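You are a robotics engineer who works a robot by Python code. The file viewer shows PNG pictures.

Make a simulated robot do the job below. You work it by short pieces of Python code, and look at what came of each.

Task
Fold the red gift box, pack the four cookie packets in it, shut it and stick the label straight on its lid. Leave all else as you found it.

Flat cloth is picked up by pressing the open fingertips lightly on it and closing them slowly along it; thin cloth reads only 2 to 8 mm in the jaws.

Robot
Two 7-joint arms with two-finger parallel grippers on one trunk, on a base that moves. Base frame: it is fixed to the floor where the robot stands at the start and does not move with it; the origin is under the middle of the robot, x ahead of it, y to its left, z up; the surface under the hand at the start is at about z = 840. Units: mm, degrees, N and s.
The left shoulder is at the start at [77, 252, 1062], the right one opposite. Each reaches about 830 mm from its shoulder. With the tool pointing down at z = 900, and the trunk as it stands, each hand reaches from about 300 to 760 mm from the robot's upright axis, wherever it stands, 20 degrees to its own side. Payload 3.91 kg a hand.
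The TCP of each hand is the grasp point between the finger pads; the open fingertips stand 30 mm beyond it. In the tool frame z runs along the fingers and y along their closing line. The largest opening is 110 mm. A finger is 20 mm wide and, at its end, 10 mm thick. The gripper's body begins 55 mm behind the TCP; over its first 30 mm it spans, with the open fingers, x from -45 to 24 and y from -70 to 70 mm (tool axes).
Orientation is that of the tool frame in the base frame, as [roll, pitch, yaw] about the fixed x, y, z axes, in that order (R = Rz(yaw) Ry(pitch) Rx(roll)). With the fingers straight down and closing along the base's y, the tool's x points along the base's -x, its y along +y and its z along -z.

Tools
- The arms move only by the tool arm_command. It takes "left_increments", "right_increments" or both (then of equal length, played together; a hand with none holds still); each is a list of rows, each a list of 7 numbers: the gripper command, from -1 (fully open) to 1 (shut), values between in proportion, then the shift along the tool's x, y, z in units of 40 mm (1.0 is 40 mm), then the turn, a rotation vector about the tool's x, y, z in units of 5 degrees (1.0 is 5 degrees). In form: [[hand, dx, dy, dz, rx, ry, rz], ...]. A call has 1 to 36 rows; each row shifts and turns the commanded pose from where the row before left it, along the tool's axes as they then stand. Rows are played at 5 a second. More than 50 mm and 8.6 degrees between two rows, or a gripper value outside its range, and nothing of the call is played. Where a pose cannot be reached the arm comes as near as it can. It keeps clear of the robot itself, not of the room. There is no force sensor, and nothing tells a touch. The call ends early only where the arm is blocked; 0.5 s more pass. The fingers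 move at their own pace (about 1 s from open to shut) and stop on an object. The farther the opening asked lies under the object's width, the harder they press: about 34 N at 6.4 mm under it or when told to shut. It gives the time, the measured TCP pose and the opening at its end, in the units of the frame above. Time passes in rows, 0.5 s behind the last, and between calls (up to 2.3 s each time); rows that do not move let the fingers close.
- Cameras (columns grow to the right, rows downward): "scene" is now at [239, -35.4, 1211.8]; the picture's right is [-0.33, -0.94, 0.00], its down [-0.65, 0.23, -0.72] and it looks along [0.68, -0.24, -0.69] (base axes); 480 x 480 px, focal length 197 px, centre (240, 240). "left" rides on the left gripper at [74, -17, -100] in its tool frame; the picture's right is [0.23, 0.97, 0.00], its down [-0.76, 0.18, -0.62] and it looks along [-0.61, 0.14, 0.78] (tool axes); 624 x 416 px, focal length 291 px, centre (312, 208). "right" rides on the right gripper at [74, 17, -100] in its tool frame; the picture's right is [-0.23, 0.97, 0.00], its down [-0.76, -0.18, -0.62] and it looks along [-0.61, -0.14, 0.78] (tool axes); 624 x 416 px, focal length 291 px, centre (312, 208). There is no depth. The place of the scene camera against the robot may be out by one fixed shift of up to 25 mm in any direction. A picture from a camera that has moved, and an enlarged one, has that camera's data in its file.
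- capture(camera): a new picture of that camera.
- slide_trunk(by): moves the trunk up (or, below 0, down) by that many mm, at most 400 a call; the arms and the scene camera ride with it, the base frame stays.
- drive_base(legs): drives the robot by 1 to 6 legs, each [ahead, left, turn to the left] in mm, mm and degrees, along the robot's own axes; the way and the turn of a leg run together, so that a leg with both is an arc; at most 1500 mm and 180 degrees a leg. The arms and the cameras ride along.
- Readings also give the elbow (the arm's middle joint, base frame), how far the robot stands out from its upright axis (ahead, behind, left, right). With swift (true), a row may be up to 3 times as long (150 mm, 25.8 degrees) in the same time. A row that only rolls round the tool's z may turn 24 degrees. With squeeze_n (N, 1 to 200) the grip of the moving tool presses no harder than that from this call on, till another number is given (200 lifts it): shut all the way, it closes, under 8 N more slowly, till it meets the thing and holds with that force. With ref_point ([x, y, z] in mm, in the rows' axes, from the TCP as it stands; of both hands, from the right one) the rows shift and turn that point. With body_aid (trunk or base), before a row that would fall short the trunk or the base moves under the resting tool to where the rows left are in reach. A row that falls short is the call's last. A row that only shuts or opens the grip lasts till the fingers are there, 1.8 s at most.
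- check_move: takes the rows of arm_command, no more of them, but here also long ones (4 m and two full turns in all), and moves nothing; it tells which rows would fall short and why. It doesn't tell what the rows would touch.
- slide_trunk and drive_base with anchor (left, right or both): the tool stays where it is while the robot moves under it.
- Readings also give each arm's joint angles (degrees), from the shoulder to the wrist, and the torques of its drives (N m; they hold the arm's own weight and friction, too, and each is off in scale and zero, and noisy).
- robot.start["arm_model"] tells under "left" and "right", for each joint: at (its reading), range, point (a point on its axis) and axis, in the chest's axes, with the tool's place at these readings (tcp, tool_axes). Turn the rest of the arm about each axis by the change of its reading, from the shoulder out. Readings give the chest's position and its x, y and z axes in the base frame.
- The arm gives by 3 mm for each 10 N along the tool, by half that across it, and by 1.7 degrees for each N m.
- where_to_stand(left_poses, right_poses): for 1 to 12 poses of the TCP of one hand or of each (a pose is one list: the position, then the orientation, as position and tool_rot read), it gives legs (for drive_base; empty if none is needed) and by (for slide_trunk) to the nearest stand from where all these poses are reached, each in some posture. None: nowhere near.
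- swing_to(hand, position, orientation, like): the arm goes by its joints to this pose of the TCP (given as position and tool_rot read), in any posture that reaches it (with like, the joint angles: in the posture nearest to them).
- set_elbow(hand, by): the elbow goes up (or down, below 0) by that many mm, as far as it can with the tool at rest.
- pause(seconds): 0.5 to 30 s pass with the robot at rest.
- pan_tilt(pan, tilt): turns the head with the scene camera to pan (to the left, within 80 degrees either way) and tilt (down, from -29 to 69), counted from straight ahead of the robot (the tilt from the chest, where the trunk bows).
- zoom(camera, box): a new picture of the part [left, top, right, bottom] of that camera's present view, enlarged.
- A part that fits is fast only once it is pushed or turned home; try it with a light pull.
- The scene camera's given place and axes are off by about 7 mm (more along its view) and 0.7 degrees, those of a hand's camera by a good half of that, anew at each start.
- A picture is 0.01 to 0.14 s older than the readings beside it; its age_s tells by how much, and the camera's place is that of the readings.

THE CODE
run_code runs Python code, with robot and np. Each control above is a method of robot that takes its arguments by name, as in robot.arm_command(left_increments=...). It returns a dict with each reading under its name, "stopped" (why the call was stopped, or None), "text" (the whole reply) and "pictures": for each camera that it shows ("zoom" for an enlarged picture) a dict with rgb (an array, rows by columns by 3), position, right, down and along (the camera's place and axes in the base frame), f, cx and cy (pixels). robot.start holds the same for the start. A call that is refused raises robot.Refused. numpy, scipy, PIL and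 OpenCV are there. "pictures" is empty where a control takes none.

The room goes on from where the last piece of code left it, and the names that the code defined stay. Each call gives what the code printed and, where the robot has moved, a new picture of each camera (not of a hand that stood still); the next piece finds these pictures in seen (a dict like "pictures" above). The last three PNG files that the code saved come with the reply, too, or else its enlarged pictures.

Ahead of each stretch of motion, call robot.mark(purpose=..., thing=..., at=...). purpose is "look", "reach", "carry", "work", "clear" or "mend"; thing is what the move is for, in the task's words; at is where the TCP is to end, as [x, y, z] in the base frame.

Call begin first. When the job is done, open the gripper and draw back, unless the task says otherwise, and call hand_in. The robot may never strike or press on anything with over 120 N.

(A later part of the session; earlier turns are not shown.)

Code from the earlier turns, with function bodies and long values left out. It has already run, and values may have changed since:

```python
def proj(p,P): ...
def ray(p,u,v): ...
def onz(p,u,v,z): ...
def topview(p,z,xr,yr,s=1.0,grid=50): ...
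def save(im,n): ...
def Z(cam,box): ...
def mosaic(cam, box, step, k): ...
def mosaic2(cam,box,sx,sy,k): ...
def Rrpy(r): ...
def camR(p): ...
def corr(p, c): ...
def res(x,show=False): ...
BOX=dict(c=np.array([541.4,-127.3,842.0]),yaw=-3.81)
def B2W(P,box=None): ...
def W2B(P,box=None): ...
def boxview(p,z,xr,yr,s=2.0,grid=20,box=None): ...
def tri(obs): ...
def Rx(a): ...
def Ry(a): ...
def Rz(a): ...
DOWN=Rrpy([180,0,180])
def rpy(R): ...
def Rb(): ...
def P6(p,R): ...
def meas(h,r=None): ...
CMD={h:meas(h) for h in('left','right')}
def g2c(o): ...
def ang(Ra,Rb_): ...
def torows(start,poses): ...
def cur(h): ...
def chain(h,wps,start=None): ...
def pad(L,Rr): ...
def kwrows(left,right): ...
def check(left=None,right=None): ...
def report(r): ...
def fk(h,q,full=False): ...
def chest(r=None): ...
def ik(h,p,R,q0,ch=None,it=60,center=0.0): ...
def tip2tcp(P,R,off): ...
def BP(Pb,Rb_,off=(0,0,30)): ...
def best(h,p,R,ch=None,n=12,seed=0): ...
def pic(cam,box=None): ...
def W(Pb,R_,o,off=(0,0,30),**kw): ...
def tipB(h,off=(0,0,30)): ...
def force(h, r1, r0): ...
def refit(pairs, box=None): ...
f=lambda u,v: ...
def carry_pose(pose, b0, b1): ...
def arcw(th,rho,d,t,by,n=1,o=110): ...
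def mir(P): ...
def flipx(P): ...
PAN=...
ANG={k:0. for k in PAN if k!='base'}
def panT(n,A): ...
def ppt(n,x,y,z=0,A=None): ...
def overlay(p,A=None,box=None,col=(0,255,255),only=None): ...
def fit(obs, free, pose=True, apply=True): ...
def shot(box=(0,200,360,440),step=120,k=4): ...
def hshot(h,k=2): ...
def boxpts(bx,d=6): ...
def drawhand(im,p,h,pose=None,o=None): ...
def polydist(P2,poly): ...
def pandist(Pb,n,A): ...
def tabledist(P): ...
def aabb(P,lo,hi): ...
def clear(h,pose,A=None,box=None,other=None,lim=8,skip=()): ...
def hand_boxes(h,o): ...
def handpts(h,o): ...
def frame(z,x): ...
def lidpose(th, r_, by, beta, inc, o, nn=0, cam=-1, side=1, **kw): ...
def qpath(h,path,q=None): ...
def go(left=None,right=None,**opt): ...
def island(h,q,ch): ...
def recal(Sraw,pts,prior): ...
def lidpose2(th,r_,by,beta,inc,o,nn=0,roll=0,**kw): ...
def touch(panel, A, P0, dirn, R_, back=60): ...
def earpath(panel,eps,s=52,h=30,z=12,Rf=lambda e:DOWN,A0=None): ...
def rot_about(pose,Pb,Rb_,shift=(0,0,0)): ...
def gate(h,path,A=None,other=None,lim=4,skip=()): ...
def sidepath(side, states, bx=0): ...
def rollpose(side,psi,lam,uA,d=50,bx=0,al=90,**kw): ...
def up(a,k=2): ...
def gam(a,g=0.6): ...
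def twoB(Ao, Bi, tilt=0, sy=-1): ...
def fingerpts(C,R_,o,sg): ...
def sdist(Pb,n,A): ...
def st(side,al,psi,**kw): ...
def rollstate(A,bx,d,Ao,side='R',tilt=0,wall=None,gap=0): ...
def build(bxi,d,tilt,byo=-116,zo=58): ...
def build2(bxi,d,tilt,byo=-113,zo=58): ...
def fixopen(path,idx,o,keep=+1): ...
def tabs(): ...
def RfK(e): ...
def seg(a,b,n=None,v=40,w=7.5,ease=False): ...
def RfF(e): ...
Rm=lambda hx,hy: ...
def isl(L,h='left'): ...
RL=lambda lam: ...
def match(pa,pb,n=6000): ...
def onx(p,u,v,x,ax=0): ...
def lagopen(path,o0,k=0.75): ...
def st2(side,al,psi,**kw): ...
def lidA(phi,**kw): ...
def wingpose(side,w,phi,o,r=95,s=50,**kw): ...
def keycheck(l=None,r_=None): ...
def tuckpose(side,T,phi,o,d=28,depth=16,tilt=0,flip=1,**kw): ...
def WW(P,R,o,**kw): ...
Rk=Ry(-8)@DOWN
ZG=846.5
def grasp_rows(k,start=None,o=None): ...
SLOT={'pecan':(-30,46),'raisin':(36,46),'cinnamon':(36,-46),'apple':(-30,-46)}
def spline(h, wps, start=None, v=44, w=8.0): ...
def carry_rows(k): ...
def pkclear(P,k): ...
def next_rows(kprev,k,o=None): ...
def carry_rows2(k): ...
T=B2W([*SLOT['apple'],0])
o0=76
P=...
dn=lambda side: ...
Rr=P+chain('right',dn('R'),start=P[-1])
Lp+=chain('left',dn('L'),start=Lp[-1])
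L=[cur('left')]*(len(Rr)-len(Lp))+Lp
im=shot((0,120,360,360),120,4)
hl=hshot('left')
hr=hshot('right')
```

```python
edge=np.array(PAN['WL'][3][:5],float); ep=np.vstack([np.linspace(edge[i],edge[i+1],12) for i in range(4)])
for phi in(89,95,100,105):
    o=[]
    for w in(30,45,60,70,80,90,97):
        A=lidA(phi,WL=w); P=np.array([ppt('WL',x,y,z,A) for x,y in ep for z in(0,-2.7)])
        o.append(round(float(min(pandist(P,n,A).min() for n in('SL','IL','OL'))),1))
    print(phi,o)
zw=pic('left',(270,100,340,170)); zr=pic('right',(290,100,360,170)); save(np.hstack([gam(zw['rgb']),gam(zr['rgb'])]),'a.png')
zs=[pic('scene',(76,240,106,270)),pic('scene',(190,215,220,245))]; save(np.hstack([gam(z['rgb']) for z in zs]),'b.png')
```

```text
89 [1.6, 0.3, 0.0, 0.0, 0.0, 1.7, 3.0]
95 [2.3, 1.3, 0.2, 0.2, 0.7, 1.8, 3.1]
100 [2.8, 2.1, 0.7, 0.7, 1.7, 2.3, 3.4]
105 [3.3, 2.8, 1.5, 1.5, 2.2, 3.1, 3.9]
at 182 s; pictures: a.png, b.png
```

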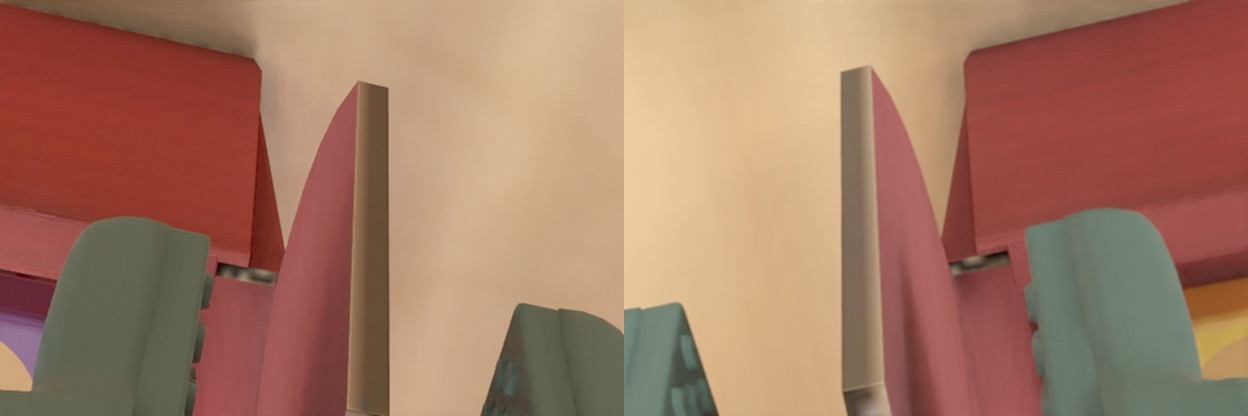

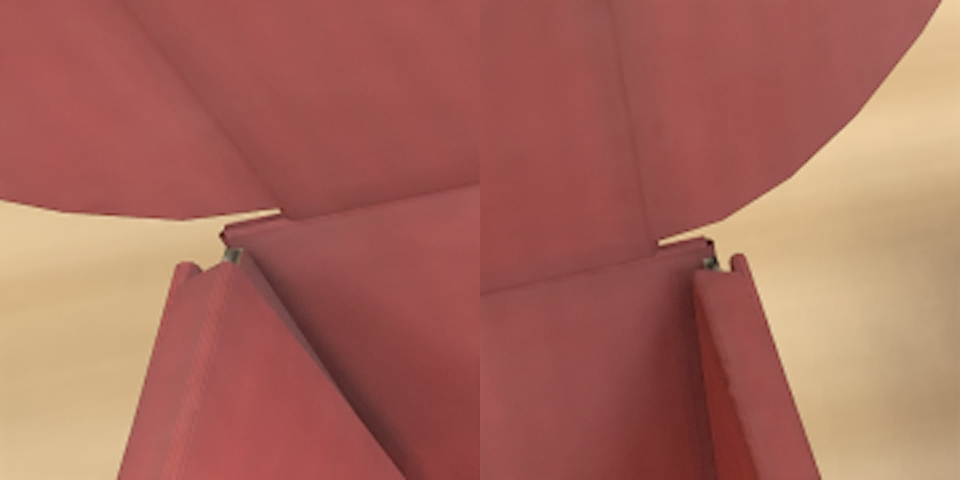

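```python
OFF={h:(meas(h)[0]-CMD[h][0])*0.6 for h in('left','right')}; print(OFF)
SW={'L':48.0,'R':48.5}
def wp2(side,w,phi,o,r=95.5):
    h='left' if side=='L' else 'right'; p,R,o,kw=wingpose(side,w,phi,o,r=r,s=SW[side]); return (p-OFF[h],R,o,dict(n=1))
sts=[(7,92),(14,95),(21,98),(28,101),(35,103),(43,105),(51,106),(59,106),(67,106),(75,105),(83,103),(90,101),(96,97),(98,91)]
sts2=[(98,83),(98,75),(97,67),(96,59),(95,51),(94,44)]
L=chain('left',[wp2('L',0,88,8),wp2('L',0,88,0),wp2('L',0,88,0)]+[wp2('L',w,p_,0) for w,p_ in sts]); Rr=chain('right',[wp2('R',0,88,8),wp2('R',0,88,0),wp2('R',0,88,0)]+[wp2('R',w,p_,0) for w,p_ in sts])
L2=chain('left',[wp2('L',w,p_,0) for w,p_ in sts2],start=L[-1]); R2=chain('right',[wp2('R',w,p_,0) for w,p_ in sts2],start=Rr[-1])
print(len(L),len(Rr),len(L2))
for (w,p_),a,b_ in zip(sts+sts2,L[3:]+L2,Rr[3:]+R2):
    A=lidA(p_,WL=w,WR=w); print(w,p_,clear('left',a,A,other=b_,lim=6,skip=[('tip','WL'),('fing','WL')]),clear('right',b_,A,lim=6,skip=[('tip','WR'),('fing','WR')]))
r=check(L+L2,Rr+R2)
```

```text
{'left': array([-1.56, -1.44,  0.25]), 'right': array([0.  , 1.02, 0.67])}
17 17 6
7 92 {} {}
14 95 {} {}
21 98 {} {}
28 101 {} {}
35 103 {} {}
43 105 {} {}
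51 106 {'xbox-T': 5.7} {}
59 106 {'xbox-T': 4.8} {'xbox-T': 5.8}
67 106 {'xbox-T': 3.8} {'xbox-T': 5.2}
75 105 {'xbox-T': 2.6} {'xbox-T': 4.5}
83 103 {'xbox-T': 1.3} {'xbox-T': 3.2}
90 101 {'xbox-T': 0.1} {'xbox-T': 2.1}
96 97 {'xbox-T': 0.0} {'xbox-T': 0.4}
98 91 {'xbox-T': 0.0} {'xbox-T': 0.0}
98 83 {'xbox-T': 0.0} {'xbox-T': 0.0}
98 75 {'xbox-T': 0.0} {'xbox-T': 0.0}
97 67 {'xbox-T': 0.0} {'xbox-T': 0.4}
96 59 {'xbox-T': 0.0} {'xbox-T': 0.8}
95 51 {'xbox-T': 0.0} {'xbox-T': 1.2}
94 44 {'xbox-T': 0.0} {'xbox-T': 1.5}
every row is in reach
at 182 s; pictures: scene
```

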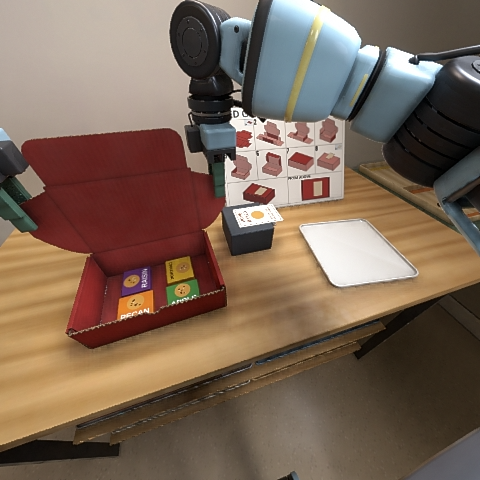

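```python
SW={'L':51.0,'R':51.0}
L=chain('left',[wp2('L',0,88,12),wp2('L',0,88,0),wp2('L',0,88,0)]+[wp2('L',w,p_,0) for w,p_ in sts]); Rr=chain('right',[wp2('R',0,88,12),wp2('R',0,88,0),wp2('R',0,88,0)]+[wp2('R',w,p_,0) for w,p_ in sts])
robot.mark(purpose='work',thing='wings of the lid of the red gift box',at=[float(v) for v in Rr[-1][0]])
r=go(L,Rr,squeeze_n=25)
ANG.update(lidA(91,WL=98,WR=98))
im=shot((0,120,240,360),120,4); hl=hshot('left'); hr=hshot('right'); save(overlay(im),'a.png'); save(overlay(hl),'b.png'); save(overlay(hr),'c.png')
```

```text
left B [ 38.  106.3 196. ] meas-cmd [-1.8 -0.3 -1.2] rot [-0.1  0.2 -0.2] open 2.6 q [150.6, 27.1, -105.4, 82.2, 116.1, -92.7, 60.0]
right B [  39.  -105.1  196.9] meas-cmd [0.8 1.1 0.1] rot [0.1 0.4 0.1] open 2.5 q [145.8, 14.3, -98.1, 74.0, 113.7, -95.1, 66.8]
t 186.5 stopped None chest [60.3, -300.4, 1075.9]
at 187 s; pictures: scene, right, left, a.png, b.png, c.png
```

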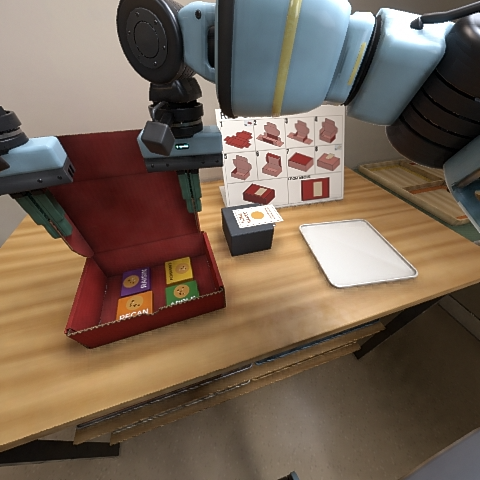

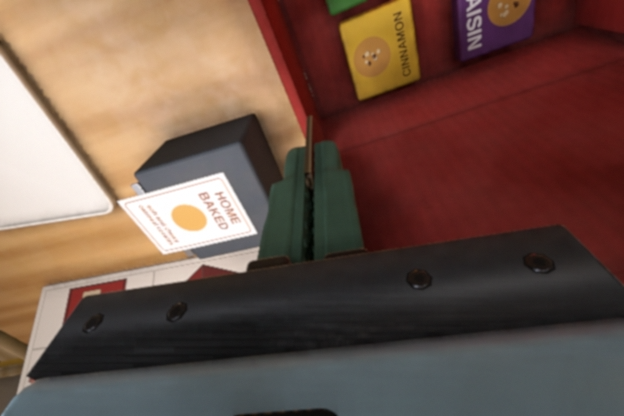

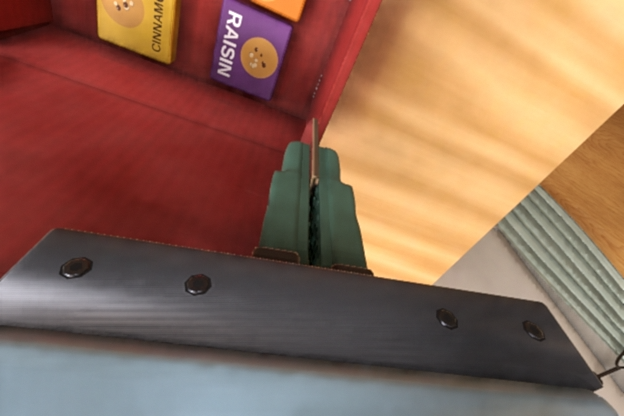

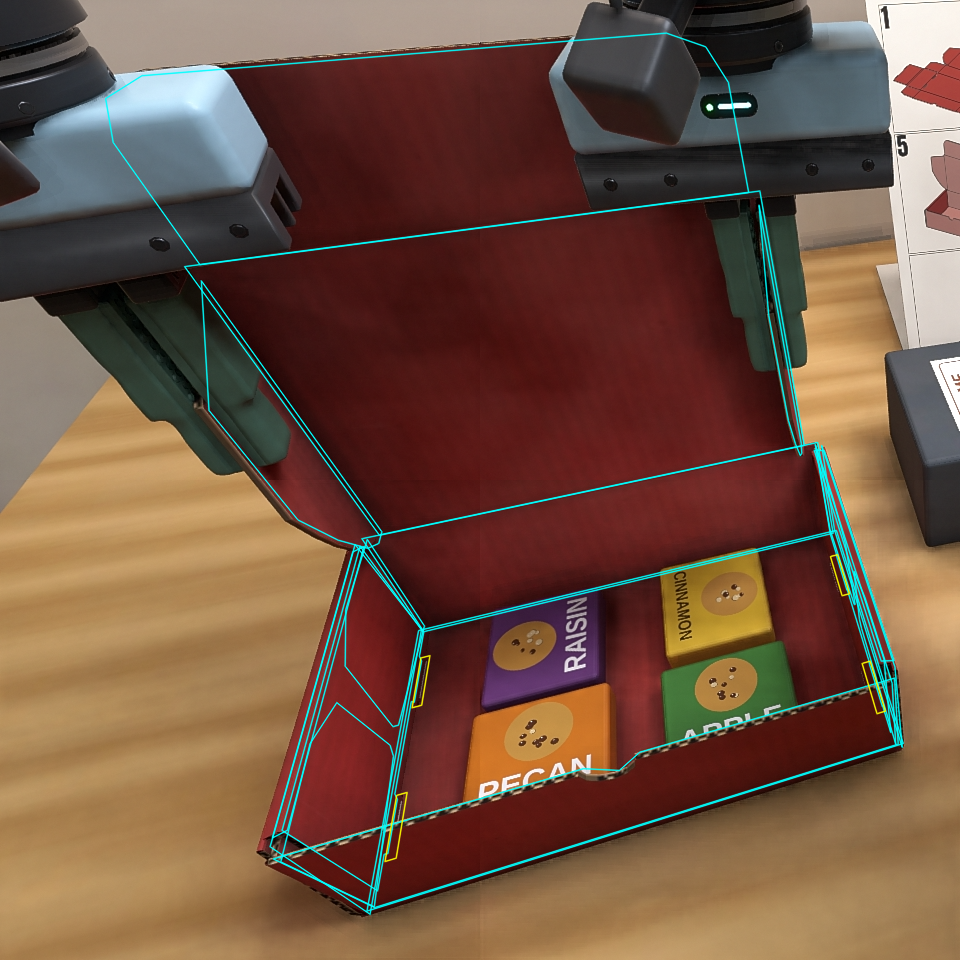

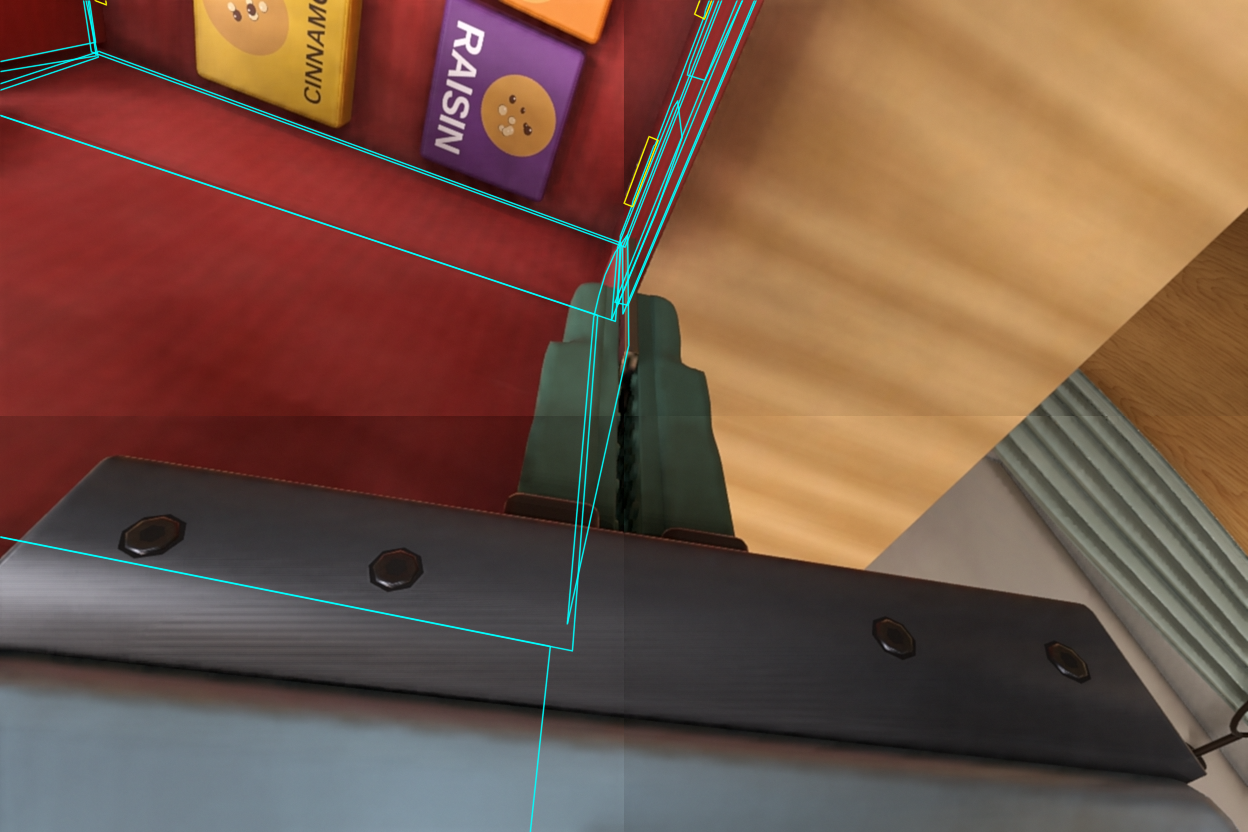

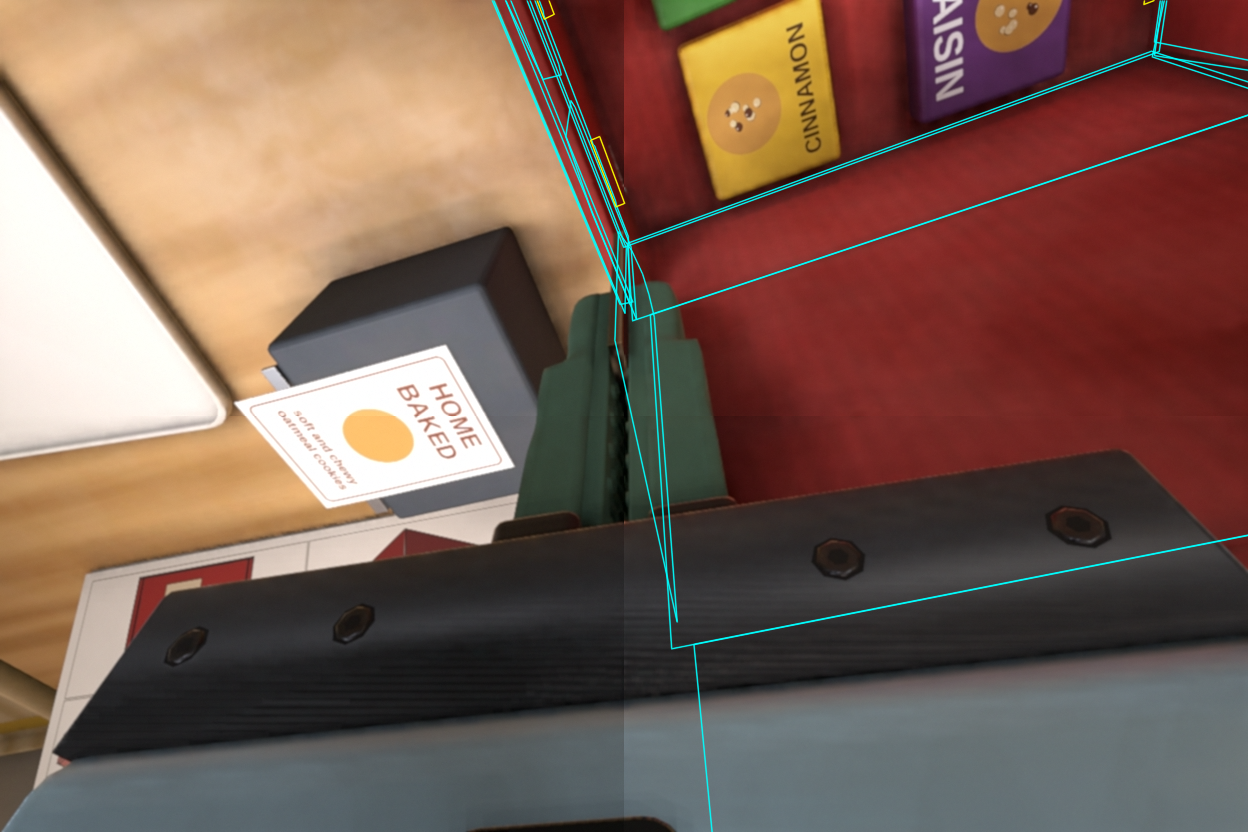

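```python
HLAB=pic('right',(105,105,290,270)); SLAB=shot((210,190,310,270),50,8) if False else pic('scene',(215,190,295,270))
zs=[pic('scene',(70,238,106,274)),pic('scene',(186,212,222,248))]; save(np.hstack([gam(z['rgb']) for z in zs]),'b.png')
save(HLAB['rgb'],'a.png'); save(SLAB['rgb'],'c.png')
```

```text
at 187 s; pictures: b.png, a.png, c.png
```

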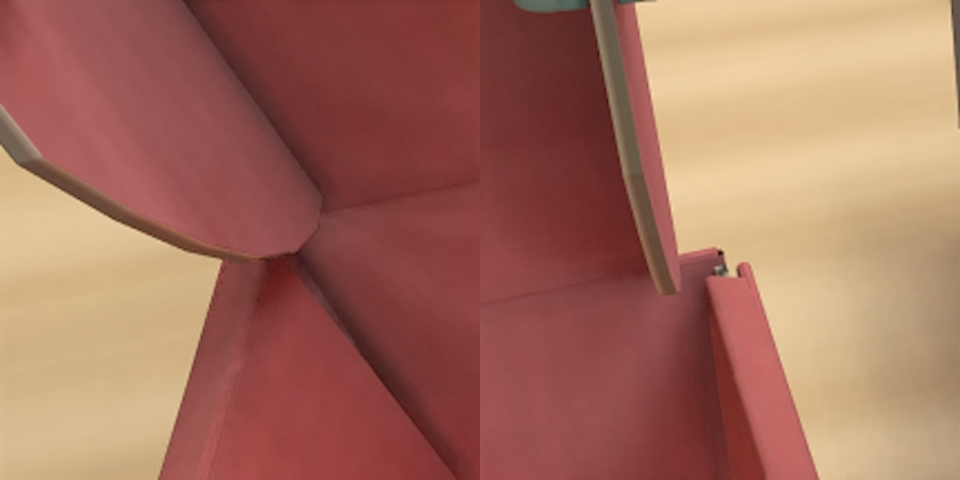

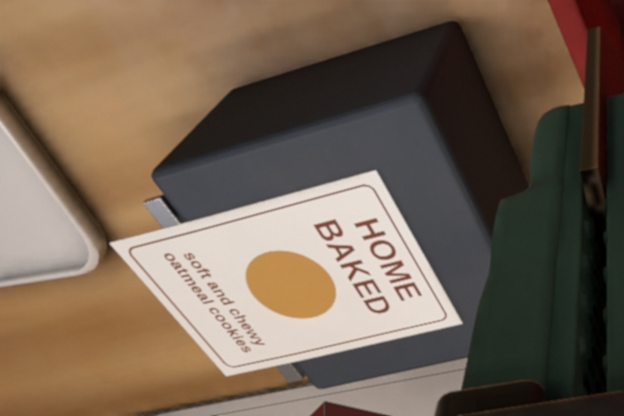

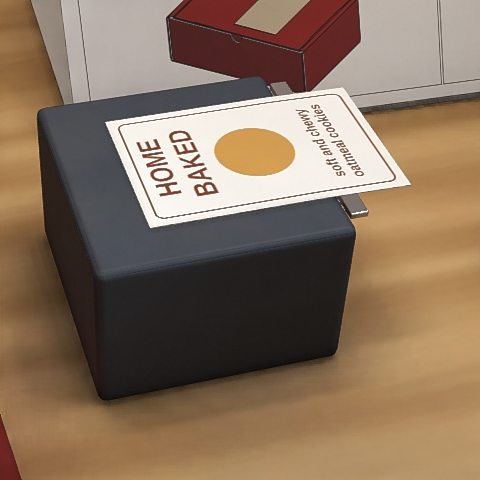

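```python
sts2=[(98,83),(98,75),(97,67),(96,59),(95,51),(94,44)]
L2=chain('left',[wp2('L',w,p_,0) for w,p_ in sts2]); R2=chain('right',[wp2('R',w,p_,0) for w,p_ in sts2])
robot.mark(purpose='work',thing='lid of the red gift box',at=[float(v) for v in R2[-1][0]])
r=go(L2,R2)
ANG.update(lidA(44,WL=94,WR=94))
im=shot((0,120,240,360),120,4); hl=hshot('left'); hr=hshot('right'); save(overlay(im),'a.png'); save(overlay(hl),'b.png'); save(overlay(hr),'c.png')
```

```text
left B [-37.6 107.7 132.4] meas-cmd [-0.1 -2.5 11. ] rot [ 0.1 -2.   0.2] open 2.7 q [147.5, 42.1, -107.8, 138.2, 53.9, -82.3, 105.6]
right B [ -40.1 -108.1  131.8] meas-cmd [-1.   1.7 10.8] rot [-0.2 -1.9 -0.4] open 3.2 q [150.8, 21.7, -108.7, 129.4, 59.9, -83.0, 116.7]
t 188.5 stopped None chest [58.8, -301.4, 1073.4]
at 189 s; pictures: scene, right, left, a.png, b.png, c.png
```

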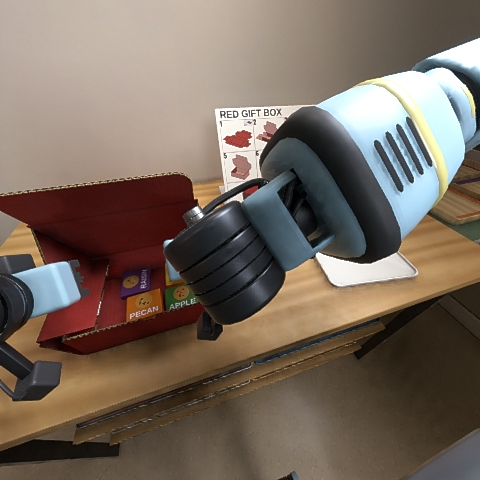

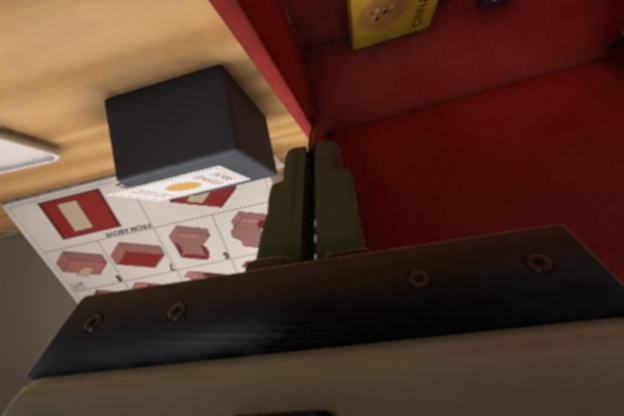

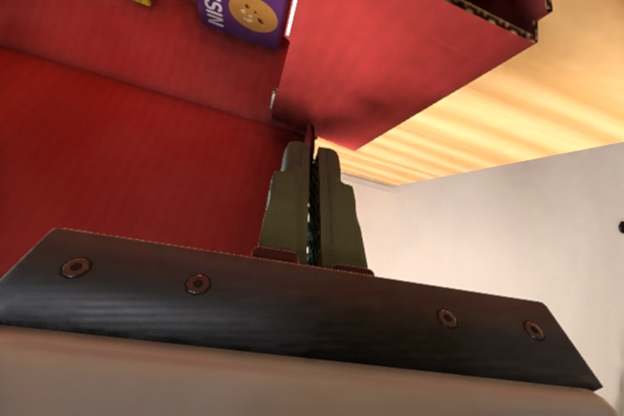

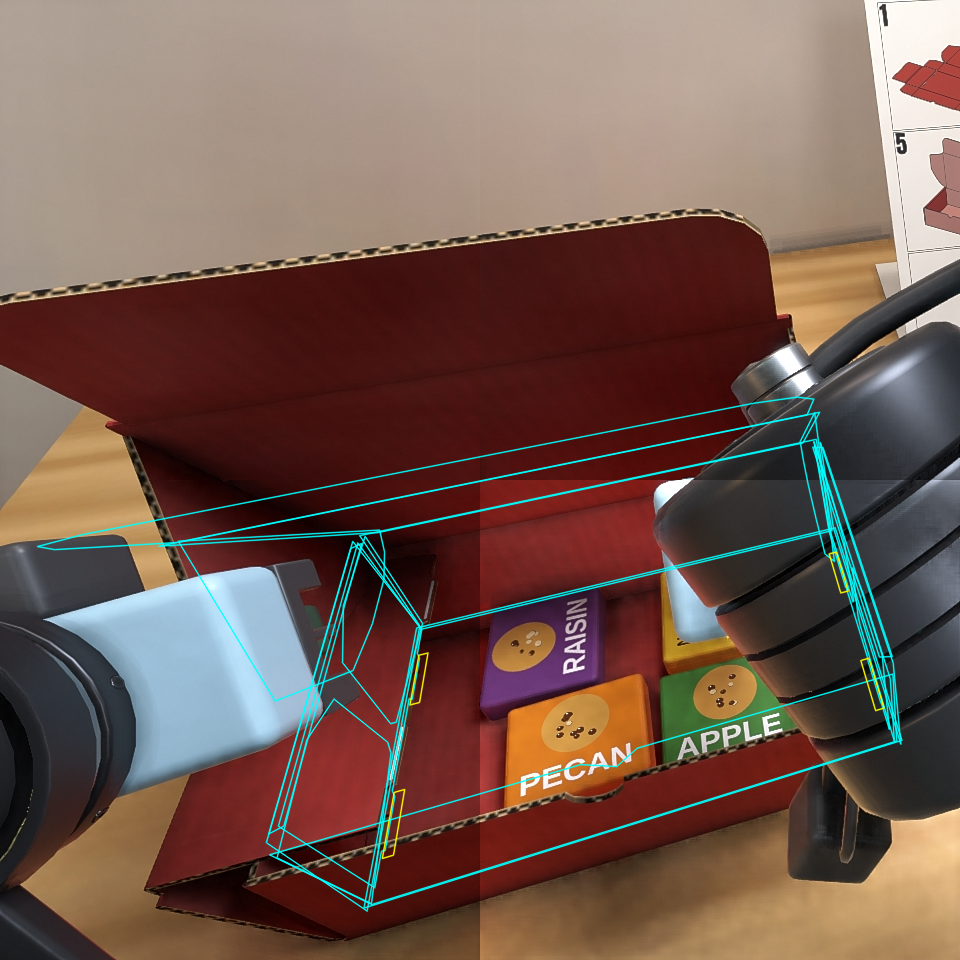

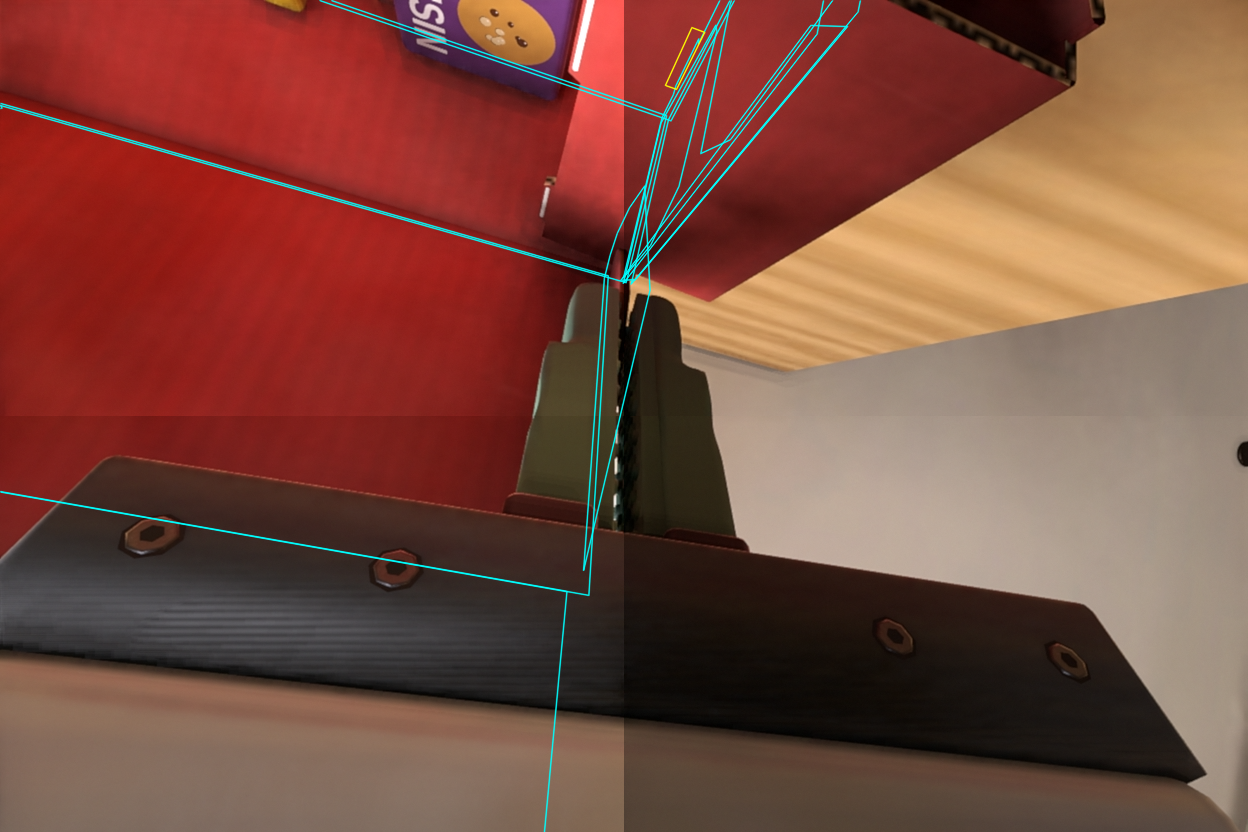

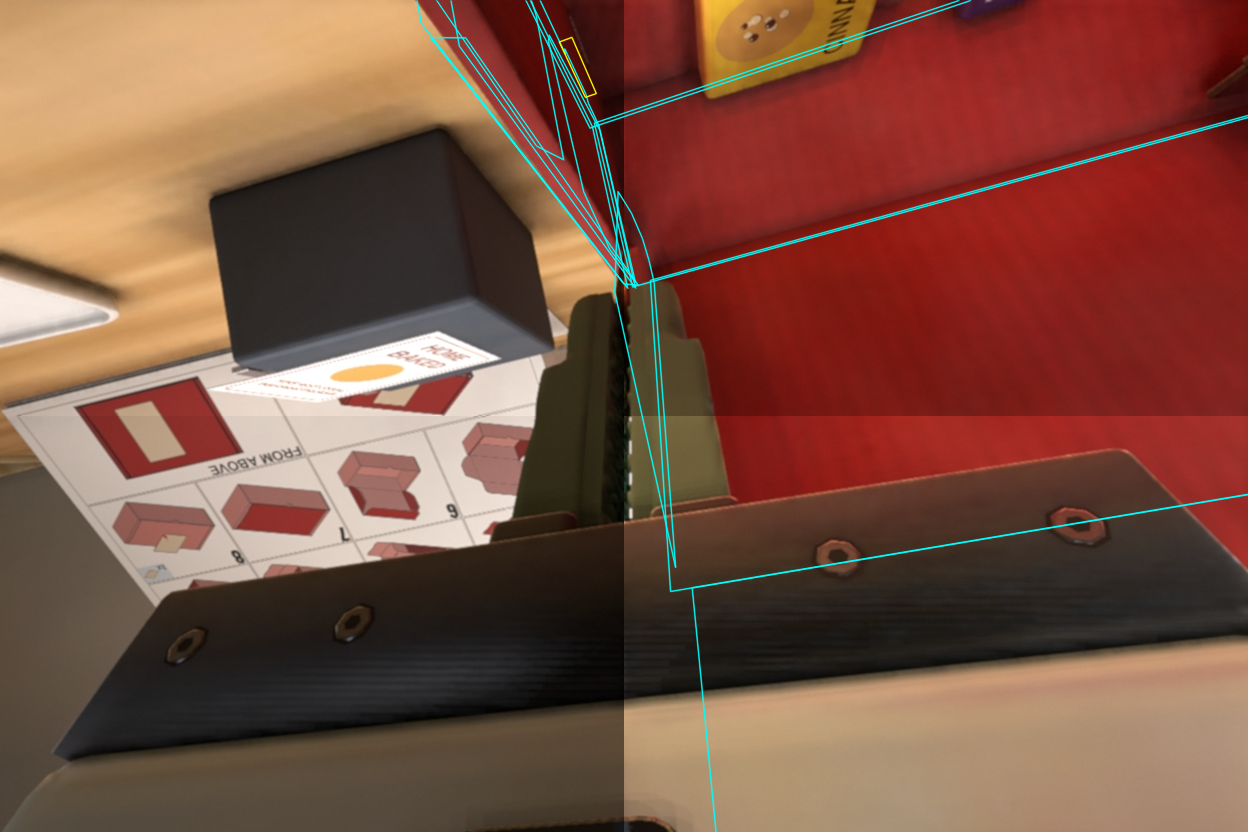

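```python
im=shot((0,160,240,400),80,6); save(gam(im['rgb'],.7),'a.png'); save(gam(hl['rgb'],.6),'b.png'); save(gam(hr['rgb'],.6),'c.png')
```

```text
at 189 s; pictures: a.png, b.png, c.png
```

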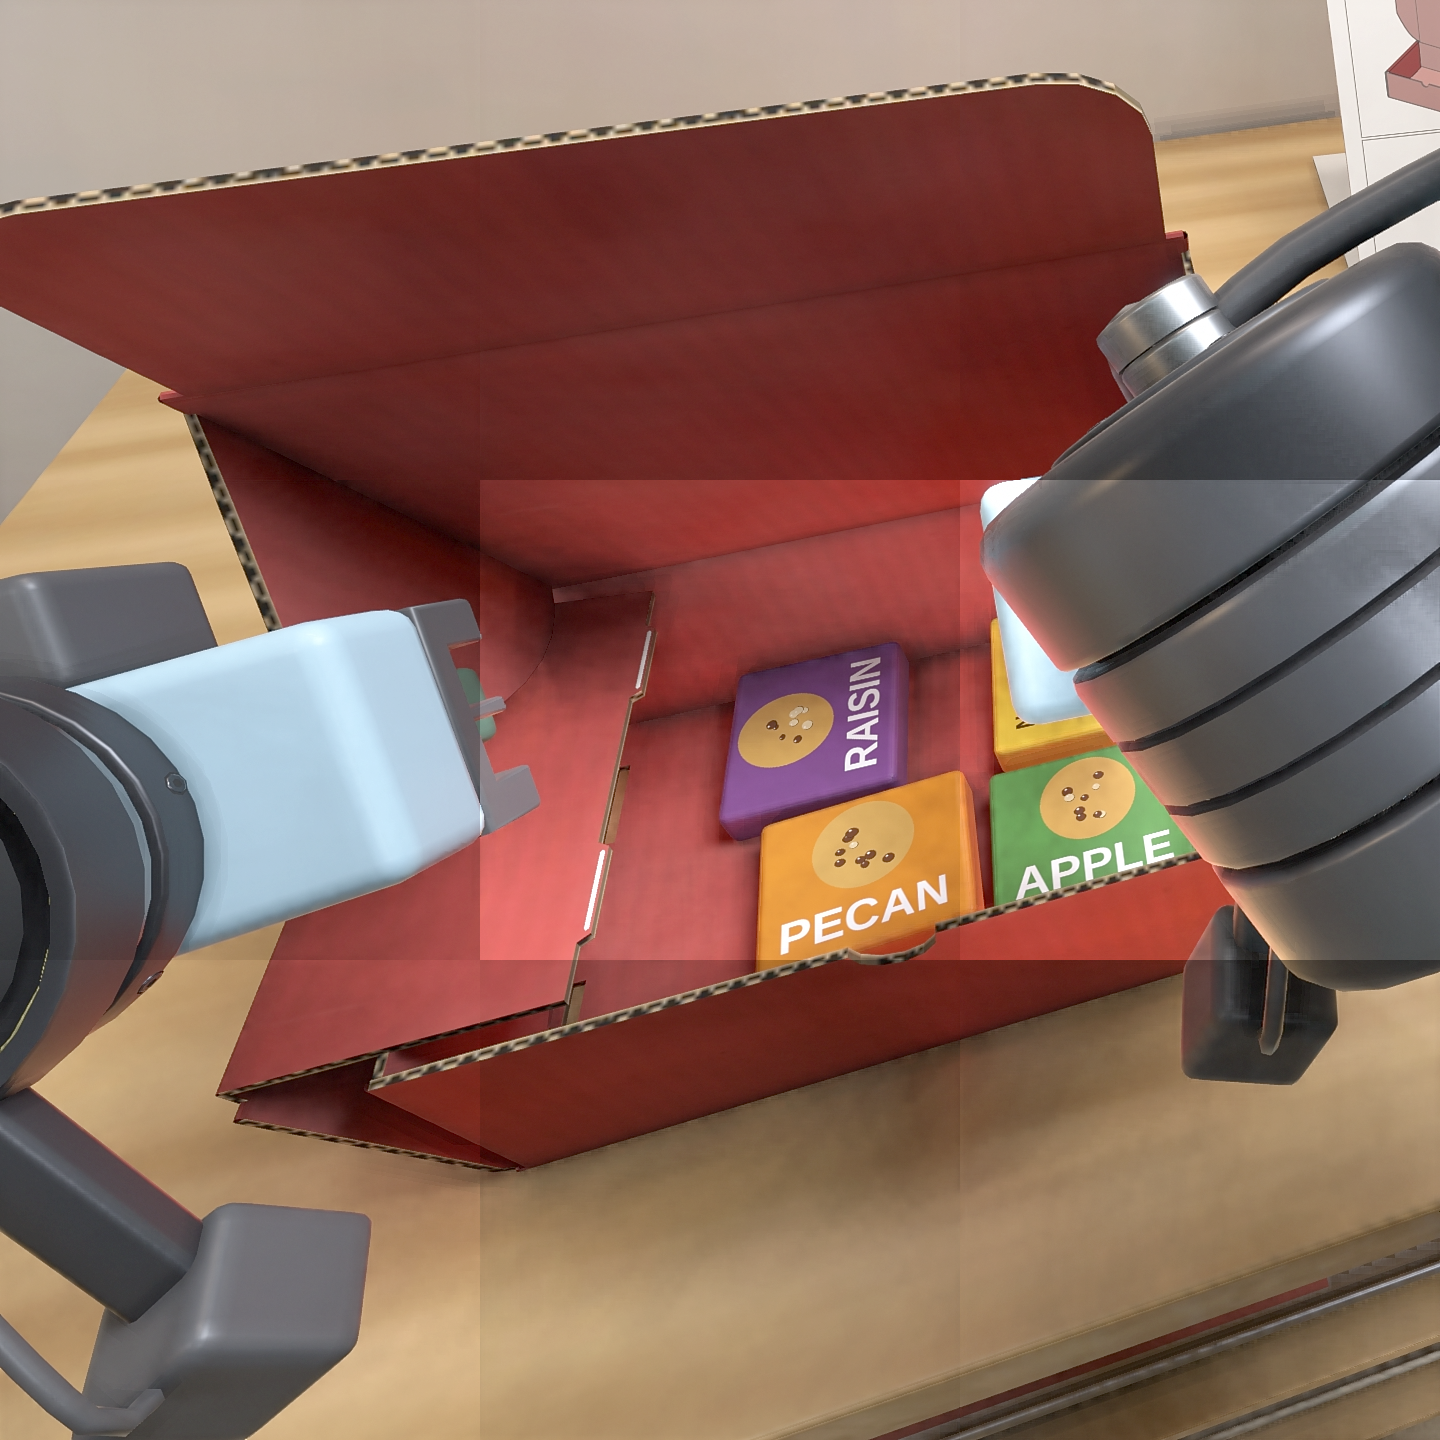

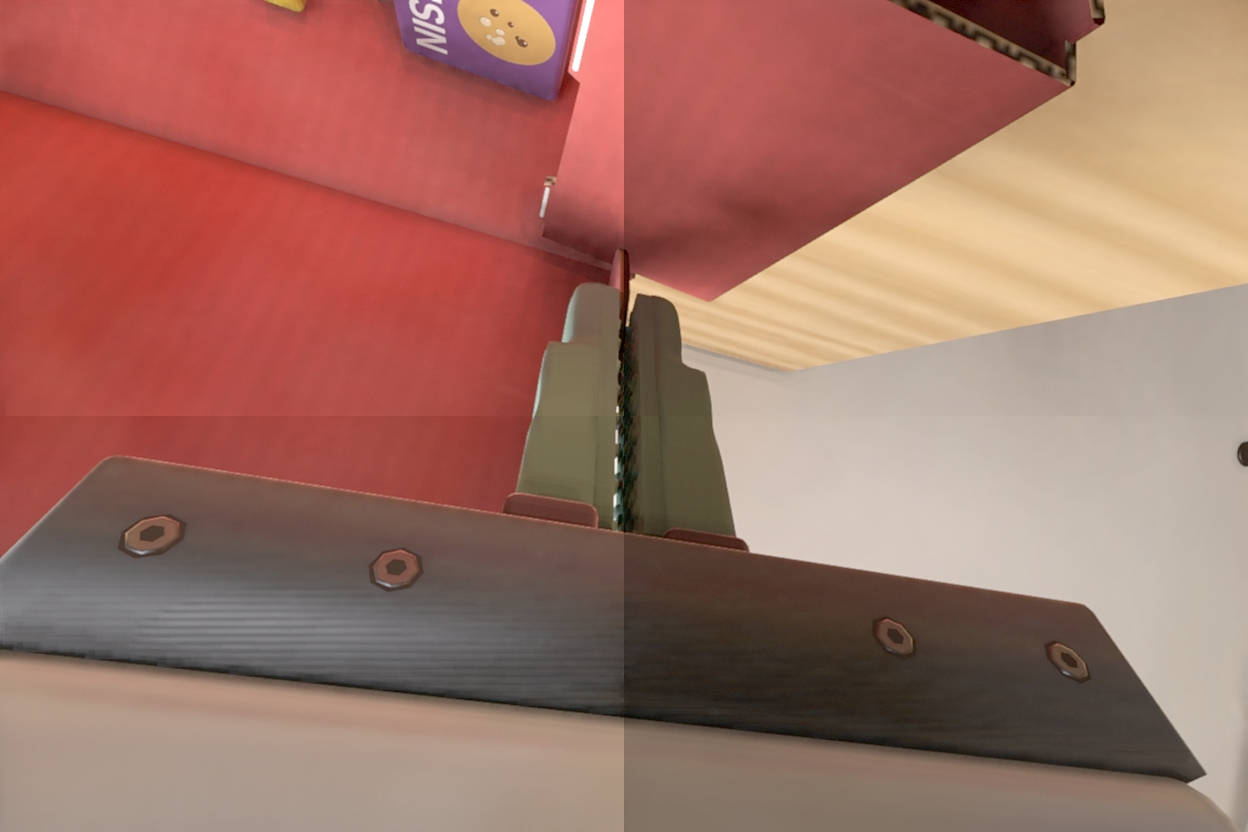

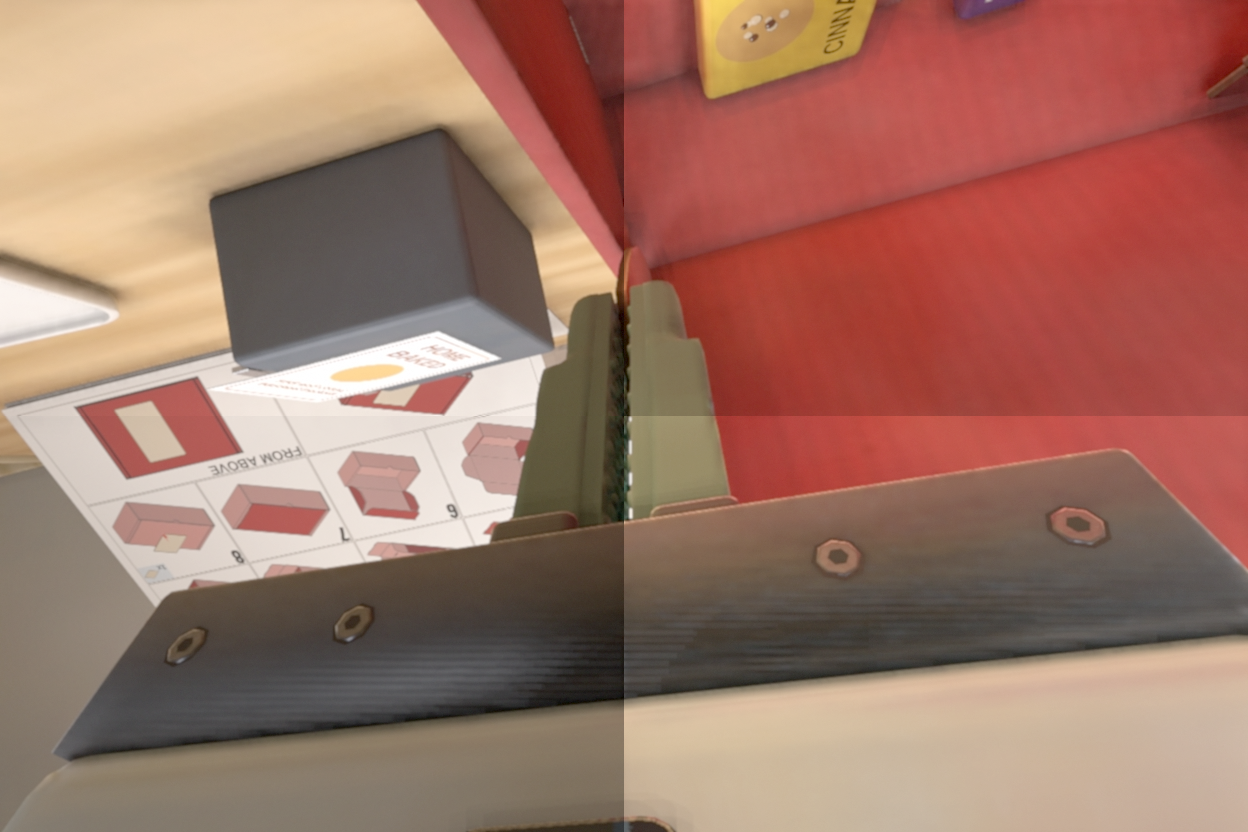

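```python
ANG.update(OL=55,SL=70,IL=60,lid=32,K=84,WL=94,WR=94,T=0)
obs=[(im,'lid',305,112.4,160,398),(im,'lid',305,-112.4,1187,236),(im,'F',-151.8,120.5,370,1085,-1.3),(im,'OL',-80.3,123,522,1168,-2),(im,'OL',-80.3,196.8,236,1120,-1.3),(im,'IL',-76,203,218,1094,-2.7),(im,'IL',-73.1,274.1,568,1002,-2.7),(im,'IL',73.1,274.1,655,593,-2.7),
(im,'K',151.5,112,553,590),(im,'base',58.1,114.5,630,769),(im,'base',-25.2,114.5,586,983),(im,'F',-151.8,11,846,957,-1.3),(im,'F',-151.8,-11,940,930,-1.3),
(hl,'IL',-76,203,1076,85,-2.7),(hl,'IL',76,203,711,300,-2.7),(hl,'IL',73.1,274.1,543,236,-2.7),(hr,'base',79,-115,604,98)]
fit(obs,['F','K','lid','OL','SL','IL'],pose=True); print(BOX,'phi',180-ANG['K']-ANG['lid'])
save(overlay(im),'a.png'); save(overlay(hl),'b.png'); save(overlay(hr),'c.png')
for side,h in(('L','left'),('R','right')):
    R_,t=panT('W'+side,ANG); p,R=meas(h); q=(W2B(p+R@np.array([0,0,30.]))-t)@R_; print(h,'tip in wing frame r,s',q[0]-151.5,abs(q[1])-112,q[2],'tool z',((Rb().T@R[:,2])@R_).round(2))
```

```text
dpose [-13.5   3.5  -1.2] {'F': 86.5, 'K': 88.1, 'lid': 27.8, 'OL': 67.9, 'SL': 15.9, 'IL': 101.1} res mm [1.2 0.3 0.8 1.9 0.4 0.5 0.5 0.8 0.6 1.3 0.9 0.9 0.8 0.7 0.6 1.  0.6]
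{'c': array([ 506.5 , -251.47,  842.3 ]), 'yaw': np.float64(-1.221760466850956)} phi 64.08768172774774
left tip in wing frame r,s 74.10840448680341 59.37726426978284 2.6373597012982506 tool z [-0.93 -0.38  0.01]
right tip in wing frame r,s 72.6251498442711 57.26504075489598 -4.924522612228062 tool z [-0.93  0.37  0.03]
at 189 s; pictures: a.png, b.png, c.png
```

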